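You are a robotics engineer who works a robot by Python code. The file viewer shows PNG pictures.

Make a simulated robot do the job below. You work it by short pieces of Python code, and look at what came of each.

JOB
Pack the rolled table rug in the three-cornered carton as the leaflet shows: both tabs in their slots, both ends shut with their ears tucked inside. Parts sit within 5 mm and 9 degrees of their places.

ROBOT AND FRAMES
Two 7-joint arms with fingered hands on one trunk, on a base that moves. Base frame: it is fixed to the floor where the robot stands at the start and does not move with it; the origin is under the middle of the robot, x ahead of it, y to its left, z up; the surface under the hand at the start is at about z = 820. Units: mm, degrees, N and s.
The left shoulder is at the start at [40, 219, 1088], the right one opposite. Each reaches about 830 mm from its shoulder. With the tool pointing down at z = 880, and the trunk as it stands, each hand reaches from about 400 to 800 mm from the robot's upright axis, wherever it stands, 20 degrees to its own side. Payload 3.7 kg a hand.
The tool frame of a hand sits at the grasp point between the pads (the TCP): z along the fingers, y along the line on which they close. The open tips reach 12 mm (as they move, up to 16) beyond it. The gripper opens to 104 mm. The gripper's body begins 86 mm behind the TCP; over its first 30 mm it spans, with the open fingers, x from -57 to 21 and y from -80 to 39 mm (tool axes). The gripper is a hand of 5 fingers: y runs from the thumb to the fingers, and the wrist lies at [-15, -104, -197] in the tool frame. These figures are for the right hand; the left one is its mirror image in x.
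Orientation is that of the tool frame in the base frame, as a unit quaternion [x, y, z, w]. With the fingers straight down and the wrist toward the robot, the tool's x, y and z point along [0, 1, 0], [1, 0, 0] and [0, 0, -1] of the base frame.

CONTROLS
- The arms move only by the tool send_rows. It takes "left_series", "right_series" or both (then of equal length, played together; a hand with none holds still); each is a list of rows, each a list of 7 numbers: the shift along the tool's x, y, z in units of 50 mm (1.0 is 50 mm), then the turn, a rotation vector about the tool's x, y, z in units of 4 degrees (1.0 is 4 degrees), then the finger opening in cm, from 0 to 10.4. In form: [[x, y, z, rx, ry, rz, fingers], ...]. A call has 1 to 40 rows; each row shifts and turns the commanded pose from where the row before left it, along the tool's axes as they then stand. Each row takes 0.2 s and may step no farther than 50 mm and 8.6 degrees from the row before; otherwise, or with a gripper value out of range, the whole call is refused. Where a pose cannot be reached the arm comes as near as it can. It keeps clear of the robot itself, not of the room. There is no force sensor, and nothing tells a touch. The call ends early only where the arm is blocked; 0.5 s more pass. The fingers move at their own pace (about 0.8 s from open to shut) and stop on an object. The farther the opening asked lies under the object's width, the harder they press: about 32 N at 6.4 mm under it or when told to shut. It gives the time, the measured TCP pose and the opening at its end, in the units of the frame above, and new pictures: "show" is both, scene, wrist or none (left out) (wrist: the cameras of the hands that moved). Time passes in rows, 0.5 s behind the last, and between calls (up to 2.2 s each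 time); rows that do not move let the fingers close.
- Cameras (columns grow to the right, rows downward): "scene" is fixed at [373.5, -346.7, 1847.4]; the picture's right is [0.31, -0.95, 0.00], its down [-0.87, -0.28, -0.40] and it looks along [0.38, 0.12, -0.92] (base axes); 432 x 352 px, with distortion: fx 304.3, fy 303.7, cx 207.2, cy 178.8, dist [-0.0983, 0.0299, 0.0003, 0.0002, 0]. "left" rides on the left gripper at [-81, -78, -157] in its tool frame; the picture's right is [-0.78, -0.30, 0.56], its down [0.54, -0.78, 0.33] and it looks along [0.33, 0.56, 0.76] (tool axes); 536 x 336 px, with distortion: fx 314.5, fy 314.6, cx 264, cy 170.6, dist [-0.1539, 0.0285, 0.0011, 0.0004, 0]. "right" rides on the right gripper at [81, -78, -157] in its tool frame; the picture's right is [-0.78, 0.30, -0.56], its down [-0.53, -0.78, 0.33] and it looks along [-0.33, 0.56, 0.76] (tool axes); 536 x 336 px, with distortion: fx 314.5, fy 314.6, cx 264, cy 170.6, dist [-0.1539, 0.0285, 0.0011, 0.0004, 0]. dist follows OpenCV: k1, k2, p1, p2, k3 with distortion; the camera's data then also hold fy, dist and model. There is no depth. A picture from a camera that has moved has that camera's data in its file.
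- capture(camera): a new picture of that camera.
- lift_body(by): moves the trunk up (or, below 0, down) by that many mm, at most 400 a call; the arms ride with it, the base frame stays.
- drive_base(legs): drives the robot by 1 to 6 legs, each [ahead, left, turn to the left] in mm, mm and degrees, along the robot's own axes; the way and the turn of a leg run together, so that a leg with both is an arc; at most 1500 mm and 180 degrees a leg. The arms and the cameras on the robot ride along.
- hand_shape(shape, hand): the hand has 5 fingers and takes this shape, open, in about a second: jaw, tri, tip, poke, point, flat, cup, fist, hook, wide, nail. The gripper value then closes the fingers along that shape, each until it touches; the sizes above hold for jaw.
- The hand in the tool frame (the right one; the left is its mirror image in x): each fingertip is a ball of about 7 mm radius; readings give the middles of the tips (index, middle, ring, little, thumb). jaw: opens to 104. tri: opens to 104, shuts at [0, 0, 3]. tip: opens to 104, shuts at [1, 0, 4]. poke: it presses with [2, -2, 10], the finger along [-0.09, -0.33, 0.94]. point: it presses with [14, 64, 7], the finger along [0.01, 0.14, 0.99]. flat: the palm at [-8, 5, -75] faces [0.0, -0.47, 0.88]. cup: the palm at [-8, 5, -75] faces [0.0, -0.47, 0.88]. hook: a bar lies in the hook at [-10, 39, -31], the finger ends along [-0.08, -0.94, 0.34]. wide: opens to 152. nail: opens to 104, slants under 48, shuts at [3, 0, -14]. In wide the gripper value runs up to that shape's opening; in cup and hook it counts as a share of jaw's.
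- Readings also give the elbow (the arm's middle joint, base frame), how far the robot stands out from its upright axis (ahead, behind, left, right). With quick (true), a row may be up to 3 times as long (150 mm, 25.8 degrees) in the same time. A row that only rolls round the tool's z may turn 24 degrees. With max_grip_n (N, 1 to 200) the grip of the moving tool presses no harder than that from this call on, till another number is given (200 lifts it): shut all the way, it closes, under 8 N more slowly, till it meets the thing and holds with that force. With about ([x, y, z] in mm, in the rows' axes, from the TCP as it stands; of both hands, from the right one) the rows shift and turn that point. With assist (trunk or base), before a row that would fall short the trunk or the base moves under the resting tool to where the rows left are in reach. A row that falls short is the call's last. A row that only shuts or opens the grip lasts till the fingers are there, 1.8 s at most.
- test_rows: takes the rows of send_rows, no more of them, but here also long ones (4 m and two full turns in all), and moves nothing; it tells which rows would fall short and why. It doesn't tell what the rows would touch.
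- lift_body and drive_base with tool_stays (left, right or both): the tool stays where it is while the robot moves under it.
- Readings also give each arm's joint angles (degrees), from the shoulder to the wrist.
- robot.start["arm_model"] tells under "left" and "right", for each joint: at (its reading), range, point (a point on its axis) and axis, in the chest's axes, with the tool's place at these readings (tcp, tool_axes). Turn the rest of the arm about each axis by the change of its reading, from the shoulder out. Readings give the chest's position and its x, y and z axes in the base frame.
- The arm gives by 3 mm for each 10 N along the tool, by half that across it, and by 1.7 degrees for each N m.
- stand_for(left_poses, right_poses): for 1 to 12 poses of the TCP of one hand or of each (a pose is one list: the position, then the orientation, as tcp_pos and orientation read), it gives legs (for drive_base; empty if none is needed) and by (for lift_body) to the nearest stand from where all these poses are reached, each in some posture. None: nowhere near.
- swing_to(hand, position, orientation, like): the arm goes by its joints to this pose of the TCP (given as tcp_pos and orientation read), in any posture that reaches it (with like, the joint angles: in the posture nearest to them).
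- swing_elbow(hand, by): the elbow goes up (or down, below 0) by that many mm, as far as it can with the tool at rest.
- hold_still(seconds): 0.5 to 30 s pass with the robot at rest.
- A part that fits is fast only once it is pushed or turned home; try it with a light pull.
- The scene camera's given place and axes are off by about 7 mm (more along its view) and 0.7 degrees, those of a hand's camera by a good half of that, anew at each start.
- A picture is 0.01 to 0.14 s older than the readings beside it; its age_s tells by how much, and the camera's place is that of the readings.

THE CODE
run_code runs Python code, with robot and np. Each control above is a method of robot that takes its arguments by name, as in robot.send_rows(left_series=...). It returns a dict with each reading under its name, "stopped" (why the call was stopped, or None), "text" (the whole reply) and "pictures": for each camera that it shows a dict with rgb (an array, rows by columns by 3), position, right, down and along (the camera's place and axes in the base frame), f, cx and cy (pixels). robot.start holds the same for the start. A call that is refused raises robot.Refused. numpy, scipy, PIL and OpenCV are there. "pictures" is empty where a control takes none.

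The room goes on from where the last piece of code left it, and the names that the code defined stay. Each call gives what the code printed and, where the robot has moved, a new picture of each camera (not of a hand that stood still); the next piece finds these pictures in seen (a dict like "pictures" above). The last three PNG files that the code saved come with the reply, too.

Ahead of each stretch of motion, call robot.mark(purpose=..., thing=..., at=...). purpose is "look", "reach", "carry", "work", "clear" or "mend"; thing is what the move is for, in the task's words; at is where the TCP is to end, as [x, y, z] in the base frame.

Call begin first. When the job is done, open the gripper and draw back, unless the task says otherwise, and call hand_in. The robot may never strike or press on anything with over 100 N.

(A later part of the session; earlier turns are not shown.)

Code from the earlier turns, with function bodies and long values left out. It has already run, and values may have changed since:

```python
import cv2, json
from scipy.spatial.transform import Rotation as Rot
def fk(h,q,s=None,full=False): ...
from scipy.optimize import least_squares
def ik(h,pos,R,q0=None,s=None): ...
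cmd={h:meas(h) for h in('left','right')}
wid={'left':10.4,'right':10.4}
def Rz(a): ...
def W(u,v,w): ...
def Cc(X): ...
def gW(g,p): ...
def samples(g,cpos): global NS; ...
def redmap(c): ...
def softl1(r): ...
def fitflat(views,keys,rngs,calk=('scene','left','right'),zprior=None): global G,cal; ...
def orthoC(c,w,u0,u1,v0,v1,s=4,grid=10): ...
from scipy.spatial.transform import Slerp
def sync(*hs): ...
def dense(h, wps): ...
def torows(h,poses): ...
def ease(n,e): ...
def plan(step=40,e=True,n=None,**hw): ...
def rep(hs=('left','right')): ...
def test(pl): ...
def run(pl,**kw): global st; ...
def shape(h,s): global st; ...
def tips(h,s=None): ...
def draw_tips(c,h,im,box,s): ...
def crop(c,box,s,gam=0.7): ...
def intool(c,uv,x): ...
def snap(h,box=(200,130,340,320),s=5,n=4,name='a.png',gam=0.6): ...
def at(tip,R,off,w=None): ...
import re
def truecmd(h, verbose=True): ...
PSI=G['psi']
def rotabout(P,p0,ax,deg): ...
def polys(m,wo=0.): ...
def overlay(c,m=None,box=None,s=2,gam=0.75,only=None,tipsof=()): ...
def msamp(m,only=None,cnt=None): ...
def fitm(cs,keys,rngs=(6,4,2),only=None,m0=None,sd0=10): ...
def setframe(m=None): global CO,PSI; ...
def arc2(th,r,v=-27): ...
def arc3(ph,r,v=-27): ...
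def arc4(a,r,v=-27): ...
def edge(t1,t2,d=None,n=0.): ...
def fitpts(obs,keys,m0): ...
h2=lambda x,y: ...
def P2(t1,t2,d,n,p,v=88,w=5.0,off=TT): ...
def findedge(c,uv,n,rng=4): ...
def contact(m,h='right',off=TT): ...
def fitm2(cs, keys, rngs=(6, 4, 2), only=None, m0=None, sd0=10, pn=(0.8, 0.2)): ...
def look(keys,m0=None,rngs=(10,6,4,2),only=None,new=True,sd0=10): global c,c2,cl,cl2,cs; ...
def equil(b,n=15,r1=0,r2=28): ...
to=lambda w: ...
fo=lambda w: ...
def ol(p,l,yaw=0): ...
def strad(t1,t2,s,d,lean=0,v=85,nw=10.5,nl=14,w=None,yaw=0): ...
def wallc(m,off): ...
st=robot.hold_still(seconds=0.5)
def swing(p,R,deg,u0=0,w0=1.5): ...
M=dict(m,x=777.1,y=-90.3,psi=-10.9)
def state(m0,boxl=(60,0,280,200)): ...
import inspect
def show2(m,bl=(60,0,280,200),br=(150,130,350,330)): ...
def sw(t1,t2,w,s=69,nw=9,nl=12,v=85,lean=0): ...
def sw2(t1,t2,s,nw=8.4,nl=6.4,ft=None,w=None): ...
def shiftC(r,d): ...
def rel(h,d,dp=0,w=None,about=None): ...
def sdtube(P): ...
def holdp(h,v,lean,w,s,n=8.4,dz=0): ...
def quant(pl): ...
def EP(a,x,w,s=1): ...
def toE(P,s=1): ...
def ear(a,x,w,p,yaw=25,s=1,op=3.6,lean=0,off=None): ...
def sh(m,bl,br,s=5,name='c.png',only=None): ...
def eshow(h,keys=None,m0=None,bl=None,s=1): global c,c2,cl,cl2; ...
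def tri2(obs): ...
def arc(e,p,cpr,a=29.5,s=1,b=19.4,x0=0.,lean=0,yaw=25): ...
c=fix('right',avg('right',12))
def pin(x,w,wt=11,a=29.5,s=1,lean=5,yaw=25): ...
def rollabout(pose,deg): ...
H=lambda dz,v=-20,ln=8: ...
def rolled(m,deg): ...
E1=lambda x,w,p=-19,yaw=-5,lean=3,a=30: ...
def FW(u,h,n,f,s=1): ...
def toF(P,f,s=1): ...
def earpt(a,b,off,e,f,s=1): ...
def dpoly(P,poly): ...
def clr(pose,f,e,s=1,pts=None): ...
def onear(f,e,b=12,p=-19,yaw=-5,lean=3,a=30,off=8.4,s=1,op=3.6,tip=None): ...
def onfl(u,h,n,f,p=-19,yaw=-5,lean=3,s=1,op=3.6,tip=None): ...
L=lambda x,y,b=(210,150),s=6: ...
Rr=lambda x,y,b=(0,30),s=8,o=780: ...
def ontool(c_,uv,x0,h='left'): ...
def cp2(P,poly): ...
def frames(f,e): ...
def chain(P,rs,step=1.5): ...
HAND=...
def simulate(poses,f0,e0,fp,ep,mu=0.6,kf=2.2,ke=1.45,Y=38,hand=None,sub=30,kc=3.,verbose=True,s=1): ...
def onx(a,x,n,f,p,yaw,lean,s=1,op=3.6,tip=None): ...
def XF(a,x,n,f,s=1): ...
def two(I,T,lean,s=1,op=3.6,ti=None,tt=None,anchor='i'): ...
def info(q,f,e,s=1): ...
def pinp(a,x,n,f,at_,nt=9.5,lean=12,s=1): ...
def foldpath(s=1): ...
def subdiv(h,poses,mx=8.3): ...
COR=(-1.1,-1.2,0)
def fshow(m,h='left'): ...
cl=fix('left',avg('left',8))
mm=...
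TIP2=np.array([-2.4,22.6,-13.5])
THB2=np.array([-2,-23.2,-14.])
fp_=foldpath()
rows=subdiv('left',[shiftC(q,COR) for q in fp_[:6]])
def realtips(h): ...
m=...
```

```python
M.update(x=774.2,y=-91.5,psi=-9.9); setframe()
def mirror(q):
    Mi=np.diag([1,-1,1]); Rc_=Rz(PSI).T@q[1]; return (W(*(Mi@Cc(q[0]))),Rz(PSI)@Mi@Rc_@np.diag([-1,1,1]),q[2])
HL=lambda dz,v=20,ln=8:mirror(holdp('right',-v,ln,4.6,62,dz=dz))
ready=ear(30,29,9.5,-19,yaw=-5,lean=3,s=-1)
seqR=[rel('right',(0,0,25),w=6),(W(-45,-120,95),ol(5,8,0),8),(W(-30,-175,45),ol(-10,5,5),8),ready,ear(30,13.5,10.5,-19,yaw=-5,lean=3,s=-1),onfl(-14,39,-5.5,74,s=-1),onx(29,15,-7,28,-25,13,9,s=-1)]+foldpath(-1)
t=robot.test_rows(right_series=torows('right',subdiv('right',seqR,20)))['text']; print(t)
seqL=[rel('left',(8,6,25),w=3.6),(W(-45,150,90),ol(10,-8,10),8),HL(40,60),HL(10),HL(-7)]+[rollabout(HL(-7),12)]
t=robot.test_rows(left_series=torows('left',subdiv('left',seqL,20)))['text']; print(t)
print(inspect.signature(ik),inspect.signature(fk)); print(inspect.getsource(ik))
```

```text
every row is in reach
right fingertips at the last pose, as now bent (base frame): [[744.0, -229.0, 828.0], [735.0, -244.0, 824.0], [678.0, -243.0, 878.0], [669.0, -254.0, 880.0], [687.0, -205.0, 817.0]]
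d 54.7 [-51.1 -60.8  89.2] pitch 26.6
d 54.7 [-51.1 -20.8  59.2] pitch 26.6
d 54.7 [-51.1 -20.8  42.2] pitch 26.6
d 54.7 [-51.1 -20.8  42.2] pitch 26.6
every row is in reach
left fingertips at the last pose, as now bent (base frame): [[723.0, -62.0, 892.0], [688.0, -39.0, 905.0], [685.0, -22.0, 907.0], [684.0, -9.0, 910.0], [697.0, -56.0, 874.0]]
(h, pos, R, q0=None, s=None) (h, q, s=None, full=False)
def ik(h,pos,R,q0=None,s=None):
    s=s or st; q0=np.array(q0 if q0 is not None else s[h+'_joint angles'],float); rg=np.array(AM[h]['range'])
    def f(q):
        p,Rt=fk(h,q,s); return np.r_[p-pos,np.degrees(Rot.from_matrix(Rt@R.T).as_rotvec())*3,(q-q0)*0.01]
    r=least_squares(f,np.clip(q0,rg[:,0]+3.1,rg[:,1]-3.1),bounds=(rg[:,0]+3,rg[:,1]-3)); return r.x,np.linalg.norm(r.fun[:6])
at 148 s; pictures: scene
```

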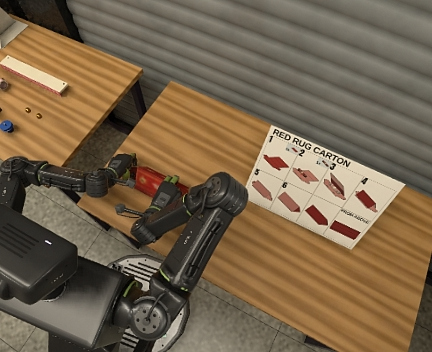

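```python
TIP3=np.array([-2.4,16.3,-14.3]); THB3=np.array([-2,-16.7,-15.]); OP3=1.9
HAND3={'idx':chain([TIP3,[-2.3,29,-21.5],[-2.3,48,-32.5]],[6.7,7.6,8.5]),'th':chain([THB3,[-2,-41.5,-25],[6,-47,-56]],[8.3,9.5,10]),'mid':HAND['mid'],'ring':chain([[25,-7,-55],[27,7,-49],[28,30,-54]],[7,8,8.5])}
def closep(f,a,x,n,ut,nt=-9.6,lean=40,s=1):
    # thumb fixed at (ut,ht,nt); index in the given direction
    I=XF(a,x,n,f,s); S=np.linalg.norm(TIP3-THB3); ui=-10.4-0.488*a+0.873*x; hi=12.6+0.873*a+0.488*x
    du=np.sqrt(S**2-(n-nt)**2-(ut-hi)**2); return two(I,FW(ui-du,ut,nt,f,s),lean,s,op=OP3,ti=TIP3,tt=THB3)
def pushp(f,u,h,yaw,p,lean,nt=-9.6,s=1): return at(FW(u,h,nt,f,s),ol(p,-s*lean,s*yaw),THB3*[s,1,1],OP3)
def closepath(s=1):
    return [closep(31,33,17,3,50,nt=-13,lean=30,s=s),closep(35,33,14,6,47,lean=32,s=s),closep(39,33,10,8.5,46,lean=34,s=s),closep(43,33,6.5,10.5,45,lean=36,s=s),closep(48,33,5.2,11,44.5,lean=38,s=s),closep(53,33,5.2,11,44,lean=40,s=s),closep(58,33,5.2,11,43.5,lean=42,s=s),closep(62,33,5.5,10.5,43,lean=44,s=s),
      pushp(66,-44,42.5,-30,15,46,s=s),pushp(71,-44,42,-21,14,48,s=s),pushp(77,-44,41.5,-12,13,50,s=s),pushp(83,-44,41,-4,12,52,s=s),pushp(88,-44,40.5,3,11,53,s=s),pushp(92,-44,40,7,10,54,s=s)]
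def info3(q,s=1):
    R=Rz(PSI).T@q[1]; X={k:Cc(q[0]+(v[0]*[s,1,1])@q[1].T) for k,v in HAND3.items()}
    print('yaw %.0f pitch %.0f'%(np.degrees(np.arctan2(R[1,1],R[0,1])),np.degrees(np.arcsin(R[2,1]))),'idx',X['idx'][0].round(0),'th',X['th'][0].round(0),'tube gap',{k:int((sdtube(X[k])-HAND3[k][1]).min()) for k in X},'table gap',{k:int((X[k][:,2]-HAND3[k][1]).min()) for k in X},'cam',Cc(q[0]+q[1]@[-81*s,-78,-157]).round(0))
cp=closepath()
for q in cp: info3(q)
for mu in(0.3,0.9): simulate(cp,31,65,31,65,mu=mu,ke=1.1,sub=15,hand=HAND3)
```

```text
yaw -16 pitch 25 idx [-12. 151.  29.] th [-40. 161.  16.] tube gap {'idx': 31, 'th': 47, 'mid': 58, 'ring': 75} table gap {'idx': 22, 'th': 3, 'mid': 34, 'ring': 31} cam [-160.  198.  136.]
yaw -15 pitch 25 idx [-14. 146.  34.] th [-43. 155.  20.] tube gap {'idx': 26, 'th': 41, 'mid': 53, 'ring': 70} table gap {'idx': 27, 'th': 7, 'mid': 37, 'ring': 34} cam [-161.  196.  140.]
yaw -22 pitch 27 idx [-18. 141.  37.] th [-45. 153.  22.] tube gap {'idx': 20, 'th': 38, 'mid': 49, 'ring': 65} table gap {'idx': 30, 'th': 9, 'mid': 39, 'ring': 35} cam [-158.  214.  139.]
yaw -28 pitch 27 idx [-21. 136.  39.] th [-47. 150.  25.] tube gap {'idx': 15, 'th': 34, 'mid': 44, 'ring': 59} table gap {'idx': 32, 'th': 10, 'mid': 40, 'ring': 36} cam [-150.  228.  140.]
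yaw -31 pitch 25 idx [-22. 132.  41.] th [-47. 148.  27.] tube gap {'idx': 11, 'th': 31, 'mid': 40, 'ring': 55} table gap {'idx': 34, 'th': 14, 'mid': 42, 'ring': 37} cam [-140.  234.  147.]
yaw -33 pitch 23 idx [-22. 128.  43.] th [-47. 145.  30.] tube gap {'idx': 7, 'th': 28, 'mid': 36, 'ring': 52} table gap {'idx': 36, 'th': 17, 'mid': 44, 'ring': 38} cam [-131.  235.  153.]
yaw -34 pitch 21 idx [-22. 124.  44.] th [-47. 142.  33.] tube gap {'idx': 4, 'th': 25, 'mid': 33, 'ring': 48} table gap {'idx': 37, 'th': 21, 'mid': 44, 'ring': 38} cam [-122.  236.  158.]
yaw -33 pitch 20 idx [-22. 122.  45.] th [-47. 140.  34.] tube gap {'idx': 1, 'th': 22, 'mid': 31, 'ring': 46} table gap {'idx': 38, 'th': 23, 'mid': 44, 'ring': 38} cam [-116.  235.  162.]
yaw -30 pitch 15 idx [-17. 120.  44.] th [-44. 136.  36.] tube gap {'idx': 1, 'th': 21, 'mid': 31, 'ring': 45} table gap {'idx': 37, 'th': 26, 'mid': 44, 'ring': 36} cam [-106.  227.  170.]
yaw -21 pitch 14 idx [-14. 121.  46.] th [-44. 133.  38.] tube gap {'idx': 4, 'th': 18, 'mid': 32, 'ring': 47} table gap {'idx': 38, 'th': 28, 'mid': 44, 'ring': 36} cam [-115.  217.  172.]
yaw -12 pitch 13 idx [-13. 122.  47.] th [-44. 129.  39.] tube gap {'idx': 6, 'th': 13, 'mid': 32, 'ring': 47} table gap {'idx': 40, 'th': 30, 'mid': 44, 'ring': 36} cam [-124.  205.  174.]
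yaw -4 pitch 12 idx [-12. 122.  47.] th [-44. 125.  41.] tube gap {'idx': 7, 'th': 8, 'mid': 31, 'ring': 46} table gap {'idx': 40, 'th': 32, 'mid': 44, 'ring': 35} cam [-130.  194.  174.]
yaw 3 pitch 11 idx [-12. 122.  48.] th [-44. 121.  41.] tube gap {'idx': 7, 'th': 3, 'mid': 31, 'ring': 45} table gap {'idx': 40, 'th': 33, 'mid': 44, 'ring': 35} cam [-136.  183.  175.]
yaw 7 pitch 10 idx [-12. 122.  47.] th [-44. 119.  42.] tube gap {'idx': 7, 'th': 0, 'mid': 29, 'ring': 44} table gap {'idx': 40, 'th': 33, 'mid': 43, 'ring': 34} cam [-138.  176.  176.]
0 f 31 e 65 rest 31 65 A: dv 16.7 D 4.1  th-flap:4 th-ear:6
1 f 34 e 65 rest 31 65 A: dv 14.8 D 4.6  idx-ear:2 th-flap:0.2N([-43.0, 48.0], 'slip') th-ear:5
2 f 38 e 77 rest 31 65 A: dv 10.2 D 2.2  idx-ear:1.2N([33.0, 11.0], '') th-flap:0.1N([-45.0, 46.0], 'slip')
3 f 42 e 93 rest 31 65 A: dv 5.5 D -2.3  idx-flap:5 idx-ear:2.9N([33.0, 11.0], '') th-flap:0.2N([-47.0, 45.0], '')
4 f 47 e 99 rest 31 65 A: dv 2.2 D -3.8  idx-flap:5 idx-ear:3.4N([33.0, 11.0], '') th-flap:0.8N([-47.0, 45.0], '')
5 f 52 e 99 rest 31 65 A: dv -0.7 D -3.7  idx-flap:5 idx-ear:3.4N([33.0, 11.0], '') th-flap:1.1N([-47.0, 44.0], '')
6 f 56 e 99 rest 31 65 A: dv -3.5 D -3.7  idx-flap:6 idx-ear:3.4N([33.0, 11.0], '') th-flap:1.4N([-47.0, 44.0], '')
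7 f 60 e 98 rest 31 65 A: dv -5.7 D -3.3  idx-flap:5 idx-ear:3.4N([33.0, 11.0], '') th-flap:1.9N([-47.0, 43.0], '')
8 f 65 e 95 rest 31 65 A: dv -8.6 D -2.4 ('in', np.float64(1.7)) idx-ear:2 th-flap:1.7N([-44.0, 43.0], 'slip')
9 f 70 e 94 rest 32 65 A: dv -11.5 D -2.4 ('in', np.float64(1.6)) idx-ear:5 th-flap:1.9N([-44.0, 42.0], 'slip')
10 f 76 e 92 rest 38 65 A: dv -14.9 D -2.4 ('in', np.float64(0.2)) th-flap:1.9N([-44.0, 42.0], 'slip')
11 f 82 e 90 rest 44 65 A: dv -18.3 D -2.5 ('in', np.float64(0.4)) th-flap:1.8N([-44.0, 41.0], 'slip')
12 f 87 e 88 rest 49 65 A: dv -21.0 D -2.5 ('in', np.float64(0.1)) th-flap:1.8N([-44.0, 41.0], 'slip')
13 f 91 e 87 rest 53 65 A: dv -23.1 D -2.5 ('in', np.float64(0.1)) th-flap:1.9N([-44.0, 40.0], 'slip')
0 f 31 e 65 rest 31 65 A: dv 16.7 D 4.1  th-flap:4 th-ear:6
1 f 34 e 65 rest 31 65 A: dv 14.8 D 4.6  idx-ear:2 th-flap:0.2N([-43.0, 48.0], 'slip') th-ear:5
2 f 38 e 77 rest 31 65 A: dv 10.1 D 2.3  idx-ear:1.5N([33.0, 11.0], '') th-flap:0
3 f 43 e 93 rest 31 65 A: dv 4.8 D -2.0  idx-flap:5 idx-ear:4.0N([33.0, 10.0], '') th-flap:1
4 f 48 e 99 rest 31 65 A: dv 1.2 D -3.7  idx-flap:4 idx-ear:4.7N([33.0, 10.0], '') th-flap:1
5 f 53 e 99 rest 31 65 A: dv -1.5 D -3.6  idx-flap:5 idx-ear:4.5N([33.0, 10.0], '') th-flap:1
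6 f 58 e 99 rest 31 65 A: dv -4.2 D -3.7  idx-flap:5 idx-ear:4.3N([33.0, 10.0], '') th-flap:0
7 f 61 e 98 rest 31 65 A: dv -6.2 D -3.4  idx-flap:5 idx-ear:4.1N([33.0, 10.0], '') th-flap:0.1N([-47.0, 43.0], '')
8 f 65 e 95 rest 31 65 A: dv -8.6 D -2.4 ('in', np.float64(1.7)) idx-ear:2 th-flap:2.2N([-44.0, 43.0], 'slip')
9 f 70 e 94 rest 32 65 A: dv -11.5 D -2.4 ('in', np.float64(1.6)) idx-ear:5 th-flap:2.4N([-44.0, 42.0], 'slip')
10 f 76 e 92 rest 38 65 A: dv -14.9 D -2.4 ('in', np.float64(0.2)) th-flap:2.4N([-44.0, 42.0], 'slip')
11 f 82 e 90 rest 44 65 A: dv -18.3 D -2.5 ('in', np.float64(0.4)) th-flap:2.4N([-44.0, 41.0], 'slip')
12 f 87 e 88 rest 49 65 A: dv -21.0 D -2.5 ('in', np.float64(0.1)) th-flap:2.4N([-44.0, 41.0], 'slip')
13 f 91 e 87 rest 53 65 A: dv -23.1 D -2.5 ('in', np.float64(0.1)) th-flap:2.4N([-44.0, 40.0], 'slip')
at 148 s; pictures: none, as the robot has not moved
```

```python
t=robot.test_rows(right_series=torows('right',subdiv('right',seqR[:4]+foldpath(-1)[-1:]+closepath(-1),25)))['text']; print(t.split('\n')[0])
t=robot.test_rows(left_series=torows('left',subdiv('left',closepath(1),25)))['text']; print(t.split('\n')[0])
q=np.array(st['right_joint angles'],float)
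for P in seqR+closepath(-1)[::3]:
    q,e=ik('right',P[0],P[1],q); print(q.round(0),round(e,1))
```

```text
right hand would fall short: row 10, 11, 12, 13, 14, 15, 16, 17, 18, 19 (row 10: joint 3, 5 at its end (1 is at the shoulder); short by 7.0 mm and 16.0 degrees; another posture of the arm reaches the last pose; with assist the robot looks for a place from which the rows are in reach)
every row is in reach
[ 112.   17. -133.  140. -155.   95.  -33.] 0.0
[ 132.   51. -137.  140. -130.   62.  -68.] 0.0
[ 131.   57. -144.  127. -111.   51.  -99.] 0.0
[ 122.   50. -142.  118. -102.   49. -105.] 0.0
[ 123.   49. -142.  121. -104.   49. -102.] 0.0
[ 124.   45. -138.  121.  -99.   52. -100.] 0.0
[ 122.   50. -140.  119.  -96.   51.  -87.] 0.0
[ 116.   49. -136.  129. -125.   64.  -49.] 0.0
[ 114.   47. -136.  132. -134.   69.  -44.] 0.0
[ 113.   46. -137.  134. -140.   72.  -41.] 0.0
[ 111.   45. -138.  136. -146.   77.  -38.] 0.0
[ 110.   43. -138.  138. -150.   81.  -35.] 0.0
[ 109.   42. -139.  139. -152.   84.  -34.] 0.0
[ 109.   41. -139.  139. -152.   85.  -33.] 0.0
[  -2.   74.  -26.  125. -161.   13. -106.] 0.0
[  49.   81.  -80.  117. -161.  -10.  -99.] 0.0
[  96.   74. -130.  111. -161.  -21.  -88.] 0.0
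[  92.   76. -124.  116. -152.  -10.  -85.] 0.0
[   0.   68.  -25.  129. -161.   23.  -81.] 0.0
at 148 s; pictures: scene
```

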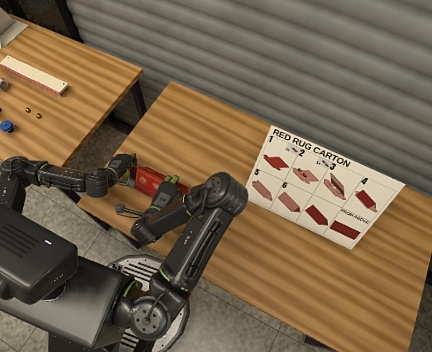

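```python
q=np.array([67,36,-70,105,57,-84,52.])
for P in seqR[2:]+closepath(-1)[::2]:
    q,e=ik('right',P[0],P[1],q); print(q.round(0),round(e,1))
```

```text
[ 63.  66. -64. 127.  61. -81.  65.] 0.0
[ 62.  59. -67. 118.  63. -84.  61.] 0.0
[ 62.  59. -67. 121.  63. -85.  64.] 0.0
[ 66.  54. -67. 121.  65. -91.  68.] 0.0
[ 62.  58. -64. 119.  67. -88.  83.] 0.0
[ 57.  57. -67. 129.  44. -93. 107.] 0.0
[ 56.  56. -69. 132.  36. -95. 107.] 0.0
[ 56.  56. -71. 134.  31. -95. 108.] 0.0
[ 55.  56. -74. 136.  24. -97. 108.] 0.0
[ 54.  55. -76. 138.  19. -98. 109.] 0.0
[ 54.  55. -77. 139.  16. -99. 109.] 0.0
[  54.   54.  -77.  139.   14. -100.  109.] 0.0
[ 37.  82. -70. 125. -24. -14. 123.] 0.0
[ 18.  79. -48. 122. -27.  -1. 124.] 0.0
[ 25.  77. -51. 114. -30.  16. 129.] 0.0
[ 32.  75. -55. 111. -35.  24. 139.] 0.0
[ 40.  75. -61. 111. -42.  23. 154.] 0.0
[ 60.  79. -90. 121. -30.  -2. 153.] 0.0
[ 58.  79. -92. 129. -23. -23. 152.] 0.0
at 148 s; pictures: none, as the robot has not moved
```

```python
HP=np.array([[0,60,10],[0,-65,10],[-58,60,0],[-57,39,-86],[21,-80,-86],[81,-78,-157],[-15,-104,-197]])
def trace(qa,qb):
    for t in np.linspace(0,1,11):
        p,R,pts=fk('right',qa+(qb-qa)*t,full=True); X=Cc(p+HP@R.T); print(round(t,1),'tcp',Cc(p).round(0),'min w',X[:,2].min().round(0),'max u',X[:,0].max().round(0),'cam',X[5].round(0),'elbow',Cc(pts[3]).round(0))
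A_=(W(-52,-45,110),ol(22,8,0),6); B_=(W(-30,-185,75),ol(-10,5,5),6)
qa,e=ik('right',A_[0],A_[1]); qb,e2=ik('right',B_[0],B_[1],[63,66,-64,127,61,-81,65]); print(qa.round(),qb.round(),e,e2); trace(qa,qb)
print(Cc(np.array([[768,-344,820],[924,-366,1084]])).round())
```

```text
[ 137.   14. -141.  141. -138.   71.  -29.] [ 67.  68. -61. 127.  66. -84.  63.] 12.06076111115624 0.00035398849966114965
0.0 tcp [-45. -40. 109.] min w 78.0 max u 15.0 cam [-174.   25.  237.] elbow [-175. -243.  493.]
0.1 tcp [-127.   -7.   57.] min w 26.0 max u -72.0 cam [-157.   29.  245.] elbow [-152. -267.  462.]
0.2 tcp [-206.   47.   65.] min w 6.0 max u -134.0 cam [-134.   20.  242.] elbow [-136. -291.  428.]
0.3 tcp [-245.  104.  124.] min w 63.0 max u -118.0 cam [-118.    2.  227.] elbow [-126. -316.  393.]
0.4 tcp [-225.  142.  203.] min w 154.0 max u -117.0 cam [-117.  -18.  206.] elbow [-124. -341.  358.]
0.5 tcp [-153.  145.  265.] min w 192.0 max u -98.0 cam [-129.  -32.  192.] elbow [-128. -366.  325.]
0.6 tcp [-60. 108. 284.] min w 194.0 max u -12.0 cam [-144.  -41.  194.] elbow [-139. -391.  295.]
0.7 tcp [ 19.  40. 254.] min w 211.0 max u 41.0 cam [-148.  -48.  211.] elbow [-155. -415.  270.]
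0.8 tcp [ 53. -42. 190.] min w 148.0 max u 115.0 cam [-134.  -62.  233.] elbow [-177. -438.  250.]
0.9 tcp [  33. -121.  122.] min w 95.0 max u 109.0 cam [-109.  -87.  248.] elbow [-202. -459.  237.]
1.0 tcp [ -30. -185.   75.] min w 55.0 max u 33.0 cam [ -84. -122.  250.] elbow [-229. -479.  231.]
[[  37. -250.    2.]
 [ 195. -245.  266.]]
at 148 s; pictures: none, as the robot has not moved
```

```python
def ik3(h,P,j3,q0):
    def f(x):
        q=np.insert(x,2,j3); p,Rt=fk(h,q); return np.r_[p-P[0],np.degrees(Rot.from_matrix(Rt@P[1].T).as_rotvec())*3]
    r=least_squares(f,np.delete(q0,2)); return np.insert(r.x,2,j3),np.linalg.norm(r.fun)
cpR=closepath(-1)
for nm,P in [('ready',ready),('foldend',foldpath(-1)[-1]),('c0',cpR[0]),('c4',cpR[4]),('c7',cpR[7]),('c13',cpR[13])]:
    q,e=ik('right',P[0],P[1],[62,59,-67,118,63,-84,61] if nm in('ready','foldend') else [37,82,-70,125,-24,-14,123]); print(nm); q0=q
    for j3 in(-130,-100,-70,-40,-10,20):
        qq=q0
        for jj in np.linspace(q0[2],j3,8): qq,e=ik3('right',P,jj,qq)
        a=qq.copy()
        if a[5]<0: a[4]-=180; a[5]*=-1; a[6]-=180
        a=(a+180)%360-180; print('   A:',a.round(0),'elbow',Cc(fk('right',qq,full=True)[2][3]).round(0),round(e,1))
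```

```text
ready
   A: [ 114.   55. -130.  118. -105.   57. -108.] elbow [-183. -435.  342.] 0.0
   A: [  90.   61. -100.  118. -110.   71. -113.] elbow [-192. -454.  272.] 0.0
   A: [  65.   60.  -70.  118. -116.   83. -118.] elbow [-202. -453.  208.] 0.0
   A: [  42.   51.  -40.  118. -125.   98. -127.] elbow [-215. -427.  129.] 0.0
   A: [  27.   24.  -10.  118. -150.  119. -151.] elbow [-237. -319.   25.] 0.0
   A: [ 30. -17.  20. 118. 157. 122. 157.] elbow [-252. -103.   22.] 0.0
foldend
   A: [ 101.   46. -130.  139. -154.   88.  -40.] elbow [-144. -396.  309.] 0.0
   A: [  74.   54. -100.  139. -160.   96.  -59.] elbow [-174. -429.  219.] 0.0
   A: [  47.   53.  -70.  139. -168.  101.  -75.] elbow [-211. -431.  141.] 0.0
   A: [  21.   40.  -40.  139. -179.  104.  -99.] elbow [-270. -393.   47.] 0.0
   A: [   1.   -1.  -10.  139.  159.   95. -147.] elbow [-380. -205.  -41.] 0.0
   A: [  6. -53.  20. 139. 150.  68. 162.] elbow [-407.   36.   84.] 0.0
c0
   A: [  92.   80. -130.  125.  135.   19.  -31.] elbow [-285. -512.  266.] 0.0
   A: [  65.   82. -100.  125.  144.   16.  -43.] elbow [-299. -516.  246.] 0.0
   A: [ 37.  82. -70. 125. 156.  14. -57.] elbow [-310. -518.  229.] 0.0
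   A: [ 10.  79. -40. 125. 178.  13. -82.] elbow [-326. -517.  204.] 0.0
   A: [ -11.   64.  -10.  125. -133.   20. -141.] elbow [-366. -498.  131.] 0.0
   A: [  -6.   13.   20.  125. -121.   68.  172.] elbow [-403. -295.  -33.] 0.0
c4
   A: [  95.   77. -130.  114.   36.   17.   71.] elbow [-267. -504.  271.] 0.0
   A: [  69.   79. -100.  114.   11.   15.   92.] elbow [-283. -510.  245.] 0.0
   A: [ 42.  79. -70. 114. -13.  15. 113.] elbow [-296. -512.  221.] 0.0
   A: [ 16.  75. -40. 114. -40.  18. 138.] elbow [-313. -510.  189.] 0.0
   A: [ -2.  59. -10. 114. -72.  34. 161.] elbow [-347. -482.  108.] 0.0
   A: [   2.   16.   20.  114. -102.   80.  164.] elbow [-357. -307.  -26.] 0.0
c7
   A: [  97.   73. -130.  110.   18.   22.   97.] elbow [-250. -496.  276.] 0.0
   A: [  71.   76. -100.  110.   -7.   21.  118.] elbow [-268. -503.  243.] 0.0
   A: [ 46.  76. -70. 110. -26.  23. 134.] elbow [-283. -505.  214.] 0.0
   A: [ 21.  71. -40. 110. -47.  29. 151.] elbow [-300. -500.  173.] 0.0
   A: [  4.  54. -10. 110. -73.  46. 167.] elbow [-330. -463.   88.] 0.0
   A: [   8.   14.   20.  110. -102.   89.  169.] elbow [-329. -292.  -24.] 0.0
c13
   A: [  91.   75. -130.  131.  148.   33.  -11.] elbow [-257. -499.  266.] 0.0
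   A: [  65.   78. -100.  131.  156.   30.  -24.] elbow [-278. -507.  235.] 0.0
   A: [ 37.  77. -70. 131. 165.  28. -37.] elbow [-296. -509.  209.] 0.0
   A: [ 11.  72. -40. 131. 179.  26. -56.] elbow [-320. -506.  171.] 0.0
   A: [  -9.   52.  -10.  131. -149.   33. -103.] elbow [-374. -464.   77.] 0.0
   A: [  -4.   -1.   20.  131. -134.   73. -159.] elbow [-407. -217.  -42.] 0.0
at 148 s; pictures: none, as the robot has not moved
```

```python
q00=np.array(st['right_joint angles'],float)
def chainik(P0,P1,q,n=10):
    sl=Slerp([0,1],Rot.from_matrix([P0[1],P1[1]]))
    for t in np.linspace(0,1,n+1)[1:]: q,e=ik('right',P0[0]+(P1[0]-P0[0])*t,sl(t).as_matrix(),q)
    return q,e
up1=rel('right',(0,0,30),w=6)
for ln,pt,yw in[(45,5,15),(55,0,20),(50,0,25)]:
    A_=(W(-40,-130,110),ol(pt,ln,yw),6); q,e=chainik(up1,A_,q00); print(ln,pt,yw,q.round(),round(e,1), robot.test_rows(right_series=torows('right',subdiv('right',[up1,A_])))['text'].split('\n')[0])
    B_=(W(-30,-190,70),ol(-12,8,5),6); qb,e2=ik('right',B_[0],B_[1],[80,68,-85,127,66,-72,63]); print(qb.round()); trace(q,qb)
```

```text
45 5 15 [ 128.   83. -140.  127.  -84.   18. -137.] 0.0 right hand would fall short: row 3, 4, 5, 6, 7 (row 3: joint 4 at its end (1 is at the shoulder); short by 19.0 mm and 8.0 degrees; another posture of the arm reaches the last pose; with assist the robot looks for a place from which the rows are in reach)
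[ 84.  72. -82. 125.  72. -74.  63.]
0.0 tcp [ -40. -130.  110.] min w 74.0 max u 32.0 cam [-115. -206.  271.] elbow [-303. -518.  296.]
0.1 tcp [ -24. -101.  175.] min w 108.0 max u 34.0 cam [ -70. -230.  310.] elbow [-296. -516.  297.]
0.2 tcp [  8. -98. 233.] min w 150.0 max u 59.0 cam [ -29. -270.  315.] elbow [-289. -513.  298.]
0.3 tcp [  48. -119.  271.] min w 176.0 max u 88.0 cam [  -4. -305.  286.] elbow [-282. -510.  297.]
0.4 tcp [  86. -154.  281.] min w 211.0 max u 115.0 cam [  -2. -320.  237.] elbow [-275. -507.  296.]
0.5 tcp [ 113. -190.  261.] min w 190.0 max u 135.0 cam [ -23. -307.  190.] elbow [-268. -504.  293.]
0.6 tcp [ 120. -216.  219.] min w 164.0 max u 144.0 cam [ -57. -271.  164.] elbow [-262. -501.  290.]
0.7 tcp [ 106. -228.  168.] min w 162.0 max u 155.0 cam [ -87. -224.  166.] elbow [-255. -498.  285.]
0.8 tcp [  72. -225.  121.] min w 103.0 max u 144.0 cam [-102. -180.  191.] elbow [-249. -495.  279.]
0.9 tcp [  25. -210.   87.] min w 73.0 max u 102.0 cam [ -97. -149.  224.] elbow [-244. -492.  273.]
1.0 tcp [ -30. -190.   70.] min w 48.0 max u 32.0 cam [ -77. -135.  249.] elbow [-239. -489.  266.]
55 0 20 [  87.   83. -100.  118.  -48.   26. -169.] 0.0 right hand would fall short: row 3 (row 3: joint 4, 5 at its end (1 is at the shoulder); short by 8.0 mm and 4.0 degrees; another posture of the arm reaches the last pose; with assist the robot looks for a place from which the rows are in reach)
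[ 84.  72. -82. 125.  72. -74.  63.]
0.0 tcp [ -40. -130.  110.] min w 62.0 max u 32.0 cam [ -85. -234.  266.] elbow [-295. -516.  270.]
0.1 tcp [  -6. -110.  171.] min w 99.0 max u 50.0 cam [ -35. -255.  295.] elbow [-289. -514.  269.]
0.2 tcp [  36. -114.  220.] min w 133.0 max u 85.0 cam [   5. -291.  291.] elbow [-283. -512.  269.]
0.3 tcp [  78. -138.  246.] min w 156.0 max u 114.0 cam [  23. -322.  258.] elbow [-278. -509.  269.]
0.4 tcp [ 112. -170.  245.] min w 187.0 max u 135.0 cam [  15. -333.  210.] elbow [-272. -506.  269.]
0.5 tcp [ 128. -199.  219.] min w 168.0 max u 145.0 cam [ -16. -317.  168.] elbow [-266. -504.  268.]
0.6 tcp [ 125. -218.  180.] min w 149.0 max u 147.0 cam [ -56. -278.  149.] elbow [-261. -501.  268.]
0.7 tcp [ 102. -224.  138.] min w 132.0 max u 155.0 cam [ -90. -229.  158.] elbow [-255. -498.  268.]
0.8 tcp [  64. -218.  103.] min w 86.0 max u 139.0 cam [-105. -184.  189.] elbow [-250. -495.  267.]
0.9 tcp [  18. -204.   80.] min w 68.0 max u 97.0 cam [ -99. -151.  224.] elbow [-244. -492.  266.]
1.0 tcp [ -30. -190.   70.] min w 48.0 max u 32.0 cam [ -77. -135.  249.] elbow [-239. -489.  266.]
50 0 25 [  91.   81. -101.  116.  -51.   32. -169.] 0.0 every row is in reach
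[ 84.  72. -82. 125.  72. -74.  63.]
0.0 tcp [ -40. -130.  110.] min w 66.0 max u 39.0 cam [ -82. -225.  273.] elbow [-284. -512.  273.]
0.1 tcp [ -10. -102.  174.] min w 105.0 max u 45.0 cam [ -32. -242.  306.] elbow [-279. -510.  273.]
0.2 tcp [  30. -101.  228.] min w 144.0 max u 79.0 cam [  10. -277.  306.] elbow [-274. -508.  273.]
0.3 tcp [  73. -121.  260.] min w 167.0 max u 110.0 cam [  32. -309.  274.] elbow [-270. -505.  272.]
0.4 tcp [ 110. -153.  262.] min w 199.0 max u 133.0 cam [  26. -323.  224.] elbow [-265. -503.  272.]
0.5 tcp [ 130. -185.  238.] min w 179.0 max u 147.0 cam [  -4. -310.  179.] elbow [-261. -501.  271.]
0.6 tcp [ 130. -207.  196.] min w 156.0 max u 149.0 cam [ -47. -274.  156.] elbow [-256. -499.  270.]
0.7 tcp [ 109. -216.  150.] min w 143.0 max u 158.0 cam [ -84. -226.  163.] elbow [-252. -496.  269.]
0.8 tcp [  70. -213.  110.] min w 92.0 max u 144.0 cam [-102. -182.  192.] elbow [-247. -494.  268.]
0.9 tcp [  22. -202.   83.] min w 70.0 max u 100.0 cam [ -98. -150.  226.] elbow [-243. -491.  267.]
1.0 tcp [ -30. -190.   70.] min w 48.0 max u 32.0 cam [ -77. -135.  249.] elbow [-239. -489.  266.]
at 148 s; pictures: scene
```

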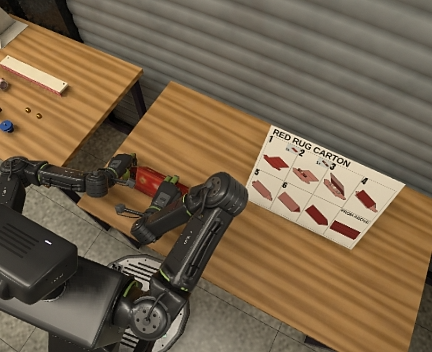

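```python
wl=[rel('left',(5,4,7),w=3.6),rel('left',(12,10,30),w=3.6),(W(-38,140,85),ol(12,-10,10),6),(W(-52,60,98),ol(24,-8,0),9)]
wr=[rel('right',(0,0,12),w=5.6),(W(-48,-70,72),ol(17,8,0),7),(W(-40,-135,70),ol(3,6,2),8.5),(W(-32,-180,48),ol(-12,4,5),10)]
pl=quant(plan(n=12,left=wl,right=wr)); 
for h in pl: print([(Cc(p[0]).round(0).tolist(),p[2]) for p in pl[h]]); print(np.abs(np.array(torows(h,pl[h]))[:,3:6]).max())
for q in pl['right']:
    w=q[2]; print(sdtube(Cc(q[0]+np.array([fo(w)+[8,0,0],fo(w)-[9,0,0],to(w),[-35,15,-42]])@q[1].T)).round(0),end=' ')
test(pl)
```

```text
[([-34.0, 143.0, 11.0], 3.45), ([-29.0, 147.0, 23.0], 3.45), ([-26.0, 149.0, 39.0], 3.45), ([-29.0, 148.0, 56.0], 4.44), ([-33.0, 145.0, 72.0], 5.11), ([-37.0, 141.0, 83.0], 5.78), ([-40.0, 136.0, 88.0], 6.41), ([-43.0, 124.0, 92.0], 7.02), ([-46.0, 108.0, 95.0], 7.63), ([-49.0, 89.0, 97.0], 8.24), ([-51.0, 71.0, 98.0], 9.0), ([-52.0, 60.0, 98.0], 9.0)]
0.7780800839734217
[([-52.0, -21.0, 50.0], 5.42), ([-51.0, -28.0, 60.0], 6.0), ([-50.0, -52.0, 69.0], 6.57), ([-48.0, -75.0, 72.0], 7.1), ([-45.0, -94.0, 72.0], 7.52), ([-43.0, -113.0, 71.0], 7.94), ([-41.0, -130.0, 70.0], 8.36), ([-39.0, -144.0, 69.0], 8.75), ([-37.0, -157.0, 64.0], 9.14), ([-34.0, -168.0, 58.0], 9.52), ([-33.0, -176.0, 52.0], 10.0), ([-32.0, -180.0, 48.0], 10.0)]
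0.9832580456298671
[11. 11. 11. 17.] [20. 19. 19. 24.] [28. 28. 27. 32.] [33. 32. 30. 34.] [36. 35. 32. 39.] [38. 38. 34. 52.] [40. 46. 39. 65.] [45. 55. 48. 77.] [51. 63. 58. 88.] [57. 71. 67. 98.] [ 61.  76.  75. 104.] [ 63.  78.  77. 108.] every row is in reach
left fingertips at the last pose, as now bent (base frame): [[744.0, -26.0, 938.0], [713.0, -4.0, 959.0], [711.0, 14.0, 963.0], [710.0, 26.0, 967.0], [713.0, -20.0, 927.0]]
right fingertips at the last pose, as now bent (base frame): [[744.0, -256.0, 857.0], [742.0, -274.0, 854.0], [716.0, -291.0, 927.0], [714.0, -304.0, 931.0], [683.0, -259.0, 871.0]]
at 148 s; pictures: scene
```

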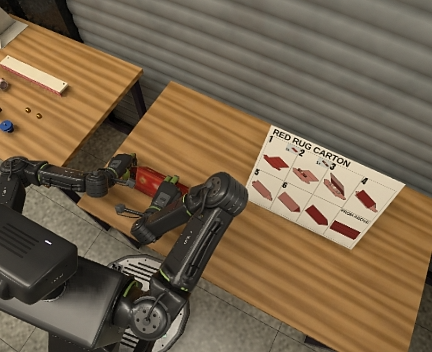

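```python
pl['left'][0]=(pl['left'][0][0],pl['left'][0][1],3.6); pl['left'][1]=(pl['left'][1][0],pl['left'][1][1],3.6); pl['left'][2]=(pl['left'][2][0],pl['left'][2][1],3.6)
hold=(cmd['right'][0],cmd['right'][1],wid['right'])
pl['right']=[hold]*2+quant(plan(n=10,right=wr))['right']
robot.mark(purpose='reach',thing='right ear, with the left hand to hold the carton',at=[float(x) for x in ready[0]])
r=run(pl,max_grip_n=30)
shape('left','tri'); shape('right','nail')
m=look(['x','y','psi'],dict(M,fL=31,eL=65),rngs=(6,4,2),sd0=3)
```

```text
t 151.5 stopped None
left C [-50.4  57.7  99.5] err [ 1.6 -2.3  1.5] rot [-0.1 -0.2  0.5] w 90.2 q [ 69.  28. -81. 134.  14. -93.  86.]
right C [ -32.1 -177.7   48.3] err [-0.1  2.3  0.3] rot [ 0.2  0.  -0.5] w 95.0 q [ 116.   64. -123.  126. -110.   63. -106.]
100.9 [[-8.6, 58.3, 2.5], [9.3, 53.1, 5.0], [24.8, -6.6, -55.9], [36.2, -8.0, -61.9], [0.3, -59.8, 2.2]]
90.8 [[1.3, 59.5, 2.7], [-9.7, -3.9, -46.2], [-25.2, -6.6, -55.6], [-36.0, -7.7, -61.8], [-0.4, -59.8, 0.4]]
[88, 126] med px 0.42 {'x': (777.0, 0.7), 'y': (-92.6, 0.8), 'psi': (-9.7, 0.2)}
at 161 s; pictures: scene, right, left, a.png, b.png
```

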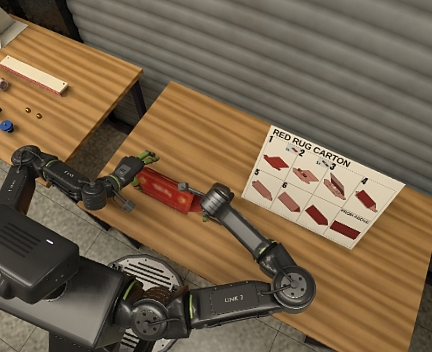

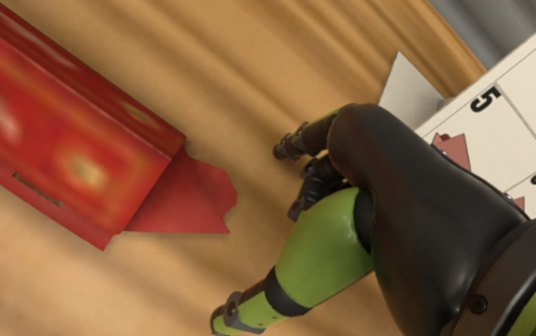

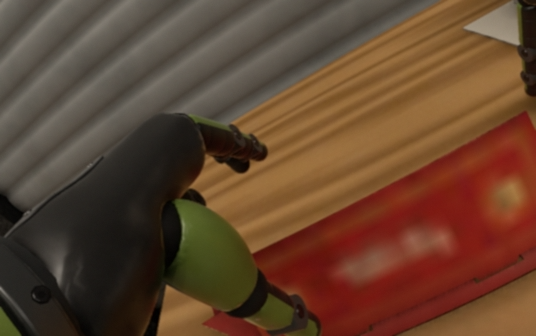

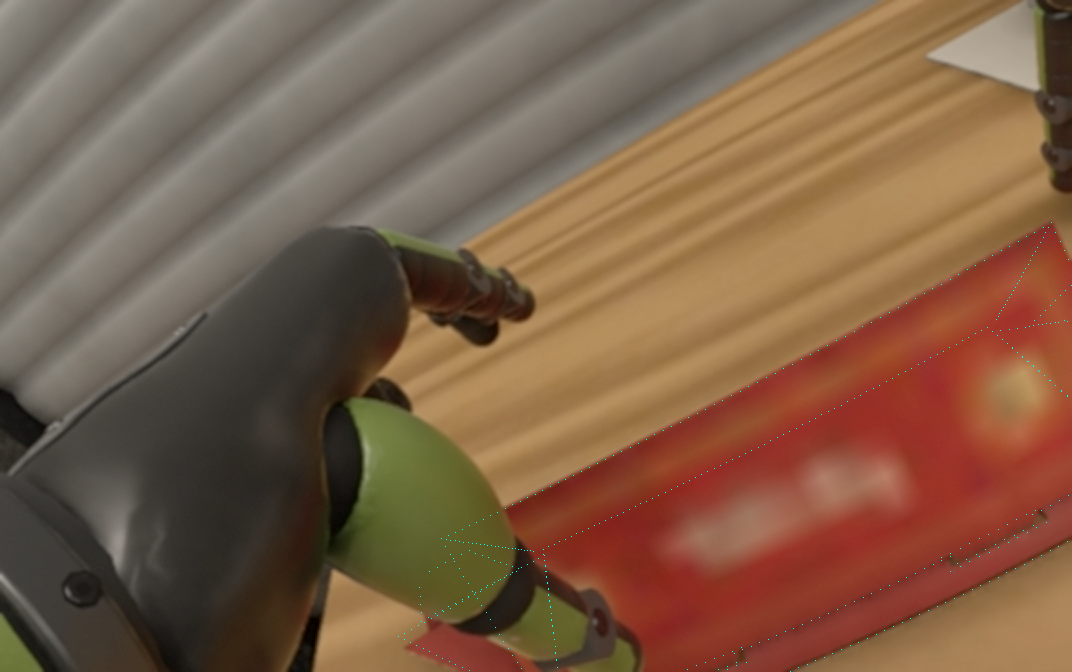

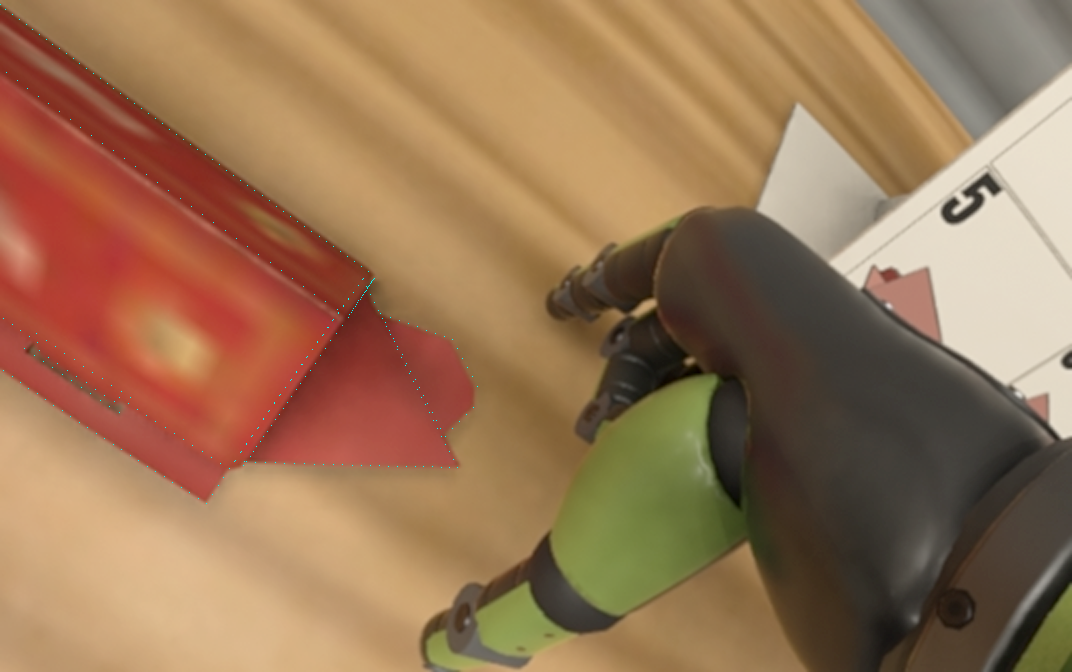

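```python
mR,_=fitm2([c],['x','y','psi'],(4,3,2),m0=m,pn=(0.01,0.003)); mL,_=fitm2([cl],['x','y','psi'],(4,3,2),m0=m,pn=(0.01,0.003),only=['wall','lid','base'])
M.update({k:mR[k] for k in('x','y','psi')}); M.update(fL=28,eL=65); setframe()
OP2=3.2
HAND2={'idx':chain([TIP2,[-2.3,34.3,-22.6],[-2.3,52.5,-35]],[6.7,7.6,8.5]),'th':chain([THB2,[-2,-47,-26],[6,-50,-57]],[8.3,9.5,10]),'mid':HAND['mid']}
def pinp(a,x,n,f,at_,nt=9.5,lean=12,s=1):
    S=np.linalg.norm(TIP2-THB2); dx=np.sqrt(S**2-(n-nt)**2-(a-at_)**2); return two(XF(a,x,n,f,s),XF(at_,x-dx,nt,f,s),lean,s,op=OP2,ti=TIP2,tt=THB2)
kw=dict(s=-1,op=OP2,tip=TIP2)
ER=lambda x,w,p=-19,yaw=-10,lean=3,a=30:ear(a,x,w,p,yaw=yaw,lean=lean,s=-1,op=OP2,off=TIP2*[-1,1,1])
upR=[onfl(u,h,n,f,yaw=y,**kw) for u,h,n,f,y in[(-13,46,-5.5,26,-11),(-13,44.5,-5.5,36,-12),(-13,43,-5.5,47,-13),(-13,42,-5,58,-13),(-13,41,-4,66,-13),(-13,40.5,-3,71,-13)]]
dnR=[onx(27,12.5,-3,62,-20,-10,4,**kw),onx(27.5,13.5,-4,50,-23,-5,5,**kw),onx(28.5,14.5,-6,38,-26,2,7,**kw),onx(29,15,-7,30,-27,10,9,**kw),onx(29,15,-7,28,-25,18,10,**kw),pinp(29,15.5,-7,26,37,nt=14.5,s=-1)]
simulate([ER(12,11)]+upR+dnR+foldpath(-1),14,9,0,0,mu=0.7,ke=1.0,sub=15,hand=HAND2,s=-1)
```

```text
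[122] med px 0.62 {'x': (777.0, 0.1), 'y': (-93.1, 0.2), 'psi': (-10.1, 0.1)}
[83] med px 0.53 {'x': (776.1, 0.1), 'y': (-90.5, 0.5), 'psi': (-9.8, 0.1)}
0 f 18 e 22 rest 0 0 A: dv 31.3 D 4.9  idx-flap:6 idx-ear:1.3N([25.0, 19.0], '') th-flap:3
1 f 26 e 25 rest 0 0 A: dv 27.5 D 7.4  idx-flap:5 idx-ear:1.6N([22.0, 19.0], 'slip') th-flap:0
2 f 36 e 28 rest 0 0 A: dv 22.6 D 9.7  idx-flap:4 idx-ear:3.4N([22.0, 19.0], '') th-flap:1.0N([-49.0, 53.0], 'slip')
3 f 45 e 36 rest 7 0 A: dv 15.0 D 10.8  idx-flap:3 idx-ear:5.0N([26.0, 8.0], '') th-flap:2.4N([-49.0, 54.0], 'slip')
4 f 54 e 49 rest 16 12 A: dv 5.8 D 10.0  idx-flap:3 idx-ear:5.3N([25.0, 8.0], '') th-flap:2.8N([-49.0, 54.0], '')
5 f 61 e 59 rest 23 22 A: dv -1.2 D 8.3  idx-flap:3 idx-ear:5.0N([25.0, 8.0], '') th-flap:4.2N([-49.0, 53.0], '')
6 f 66 e 59 rest 28 22 A: dv -4.5 D 8.4 ('OUT', np.float64(1.5)) idx-flap:3 idx-ear:7.5N([25.0, 9.0], '') th-flap:5.5N([-49.0, 53.0], '')
7 f 57 e 39 rest 28 22 A: dv 6.7 D 12.0  idx-flap:5 idx-ear:1.8N([27.0, 10.0], '') th-flap:2.4N([-47.0, 56.0], '')
8 f 46 e 31 rest 28 22 A: dv 16.0 D 11.4  idx-ear:0.9N([28.0, 11.0], 'slip') th-flap:2
9 f 33 e 24 rest 28 22 A: dv 24.6 D 9.0  idx-ear:0.2N([29.0, 13.0], 'slip')
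10 f 28 e 22 rest 28 22 A: dv 27.2 D 7.8  idx-ear:3
11 f 28 e 22 rest 28 22 A: dv 27.2 D 7.8  idx-ear:4
12 f 28 e 22 rest 28 22 A: dv 27.2 D 7.8  idx-ear:6 th-flap:3 mid-ear:4
13 f 23 e 22 rest 28 22 A: dv 29.3 D 6.5  idx-ear:4 th-flap:0.4N([-51.0, 31.0], 'slip') mid-ear:4
14 f 18 e 28 rest 28 22 A: dv 30.2 D 5.2  idx-ear:0.5N([29.0, 15.0], 'slip') th-flap:1.8N([-52.0, 29.0], '')
15 f 17 e 40 rest 28 22 A: dv 28.6 D 4.4  idx-ear:1.5N([29.0, 14.0], 'slip') th-flap:4.0N([-53.0, 28.0], 'slip')
16 f 16 e 56 rest 28 22 A: dv 26.1 D 2.5  idx-ear:2.9N([29.0, 13.0], '') th-flap:6.0N([-56.0, 27.0], 'slip')
17 f 15 e 75 rest 28 37 A: dv 22.9 D -1.1  idx-ear:3.7N([30.0, 12.0], 'slip') th-flap:6.5N([-59.0, 26.0], 'slip')
18 f 15 e 93 rest 28 55 A: dv 19.9 D -5.8  idx-flap:5 idx-ear:4.0N([30.0, 11.0], 'slip') th-flap:6.1N([-62.0, 24.0], 'slip')
19 f 15 e 108 rest 28 70 A: dv 17.9 D -10.5  idx-flap:5 idx-ear:4.1N([30.0, 10.0], 'slip') th-flap:5.2N([-64.0, 23.0], 'slip')
at 161 s; pictures: none, as the robot has not moved
```

```python
TIP2=np.array([-2.3,24.7,-13.9]); THB2=np.array([-2,-25.3,-14.8]); OP2=3.6
HAND2={'idx':chain([TIP2,[-2.3,36,-23.3],[-2.3,54,-36]],[6.7,7.6,8.5]),'th':chain([THB2,[-2,-49,-27],[6,-52,-58]],[8.3,9.5,10]),'mid':HAND['mid']}
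kw=dict(s=-1,op=OP2,tip=TIP2)
ER=lambda x,w,p=-19,yaw=-7,lean=3,a=30:ear(a,x,w,p,yaw=yaw,lean=lean,s=-1,op=OP2,off=TIP2*[-1,1,1])
upR=[onfl(u,h,n,f,yaw=y,**kw) for u,h,n,f,y in[(-13,46,-5.5,26,-7),(-13,44.5,-5.5,36,-7),(-13,43,-5.5,47,-7),(-13,42,-5,58,-7),(-13,41,-4,66,-7),(-13,40.5,-3,71,-7)]]
dnR=[onx(27,12.5,-3,62,-19,-5,4,**kw),onx(27.5,13.5,-4,50,-22,-1,5,**kw),onx(28.5,14.5,-6,38,-25,5,7,**kw),onx(29,15,-7,30,-25,12,9,**kw),onx(29,15,-7,28,-22,19,10,**kw),pinp(29,15.5,-7,26,37,nt=14.5,s=-1)]
def foldpath(s=1): return [pinp(29,16,-5,22,35,nt=11,s=s),pinp(29,16.5,0,18,34,nt=10.5,s=s),pinp(29,15.5,4.5,14,33.5,nt=10.5,s=s,lean=13),pinp(29,13,9,12,33,nt=10.5,s=s,lean=14),pinp(29,9.5,12,11,33,nt=10.5,s=s,lean=15),pinp(29,6.5,13.5,10,33,nt=10.5,s=s,lean=16),pinp(29,4,14,10,33,nt=10.5,s=s,lean=17)]
simulate([ER(12,11)]+upR+dnR+foldpath(-1),14,9,0,0,mu=0.7,ke=1.0,sub=15,hand=HAND2,s=-1)
for q in foldpath(-1): info(q,0,0,-1)
t=robot.test_rows(right_series=torows('right',subdiv('right',[ER(29,9.5),ER(12,11)]+upR+dnR+foldpath(-1),12)))['text']; print(t.split('\n')[0])
```

```text
0 f 16 e 24 rest 0 0 A: dv 31.3 D 4.6  idx-flap:6 idx-ear:1.7N([26.0, 19.0], 'slip')
1 f 26 e 24 rest 0 0 A: dv 27.7 D 7.3  idx-flap:5 idx-ear:1.5N([23.0, 19.0], 'slip') th-flap:4
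2 f 38 e 24 rest 0 0 A: dv 23.1 D 9.6  idx-flap:4 idx-ear:3.8N([26.0, 9.0], '') th-flap:4 mid-ear:6
3 f 49 e 21 rest 11 0 A: dv 16.7 D 12.3  idx-flap:4 idx-ear:3.1N([25.0, 9.0], 'slip') th-flap:2 mid-ear:5
4 f 62 e 20 rest 24 0 A: dv 9.1 D 14.1  idx-flap:4 idx-ear:2.8N([25.0, 9.0], 'slip') th-flap:2
5 f 72 e 19 rest 34 0 A: dv 2.5 D 14.9  idx-flap:4 idx-ear:2.7N([25.0, 8.0], 'slip') th-flap:3
6 f 78 e 17 rest 40 0 A: dv -0.1 D 15.2 ('end', np.float64(9.0)) idx-flap:3 idx-ear:7.2N([25.0, 9.0], '') th-flap:3
7 f 62 e 16 rest 40 0 A: dv 9.5 D 14.5  idx-ear:1.5N([25.0, 19.0], '') th-flap:3
8 f 52 e 11 rest 40 0 A: dv 17.9 D 12.7  idx-ear:0.6N([25.0, 19.0], '') th-flap:3
9 f 41 e 1 rest 40 0 A: dv 26.1 D 9.6  idx-ear:0.1N([27.0, 19.0], '') th-flap:3
10 f 39 e 0 rest 40 0 A: dv 27.3 D 8.9  idx-ear:6 th-flap:0.1N([-52.0, 48.0], 'slip')
11 f 38 e 0 rest 40 0 A: dv 27.7 D 8.6  th-flap:0.1N([-55.0, 44.0], 'slip') mid-ear:5
12 f 35 e 0 rest 40 0 A: dv 29.1 D 7.7  idx-ear:5 th-flap:0.4N([-54.0, 33.0], 'slip') mid-flap:4 mid-ear:3
13 f 25 e 5 rest 40 0 A: dv 31.4 D 5.8  idx-ear:0.3N([30.0, 19.0], '') th-flap:1.9N([-55.0, 29.0], 'slip') mid-ear:5
14 f 22 e 19 rest 40 0 A: dv 30.3 D 5.9  idx-ear:1.0N([31.0, 19.0], '') th-flap:4.1N([-55.0, 28.0], 'slip')
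15 f 19 e 30 rest 40 0 A: dv 29.4 D 5.4  idx-ear:1.7N([30.0, 18.0], '') th-flap:5.9N([-57.0, 27.0], '')
16 f 18 e 47 rest 40 9 A: dv 26.7 D 4.2  idx-ear:3.5N([30.0, 12.0], '') th-flap:6.9N([-59.0, 25.0], 'slip')
17 f 17 e 70 rest 40 32 A: dv 23.0 D 0.4  idx-flap:5 idx-ear:4.3N([30.0, 10.0], '') th-flap:6.1N([-62.0, 23.0], 'slip')
18 f 16 e 87 rest 40 49 A: dv 20.3 D -4.1  idx-flap:4 idx-ear:4.8N([30.0, 9.0], 'slip') th-flap:5.9N([-64.0, 22.0], 'slip')
19 f 16 e 102 rest 40 64 A: dv 18.0 D -8.5  idx-flap:3 idx-ear:5.2N([30.0, 8.0], 'slip') th-flap:5.6N([-67.0, 21.0], '')
yaw -27 pitch -8 idx [ -11. -155.   14.] th [ -56. -132.   22.] tube [24. 16. 15. 24.] w [22. 29. 37. 50.] cam [-59. -77. 183.]
yaw -26 pitch -4 idx [ -10. -154.   16.] th [ -56. -132.   20.] tube [25. 16. 14. 24.] w [20. 26. 33. 45.] cam [-73. -71. 178.]
yaw -25 pitch -0 idx [ -11. -153.   17.] th [ -58. -132.   18.] tube [25. 16. 15. 25.] w [18. 23. 29. 41.] cam [-85. -70. 174.]
yaw -24 pitch 4 idx [ -13. -152.   19.] th [ -60. -131.   16.] tube [23. 15. 15. 25.] w [16. 21. 26. 38.] cam [-100.  -66.  169.]
yaw -24 pitch 7 idx [ -17. -150.   21.] th [ -63. -130.   16.] tube [21. 13. 15. 27.] w [16. 20. 24. 36.] cam [-112.  -65.  165.]
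yaw -24 pitch 9 idx [ -19. -148.   22.] th [ -66. -129.   15.] tube [19. 12. 16. 28.] w [15. 19. 23. 34.] cam [-119.  -65.  164.]
yaw -24 pitch 9 idx [ -21. -147.   22.] th [ -68. -128.   15.] tube [17. 11. 18. 29.] w [15. 18. 22. 34.] cam [-124.  -66.  163.]
every row is in reach
at 163 s; pictures: scene
```

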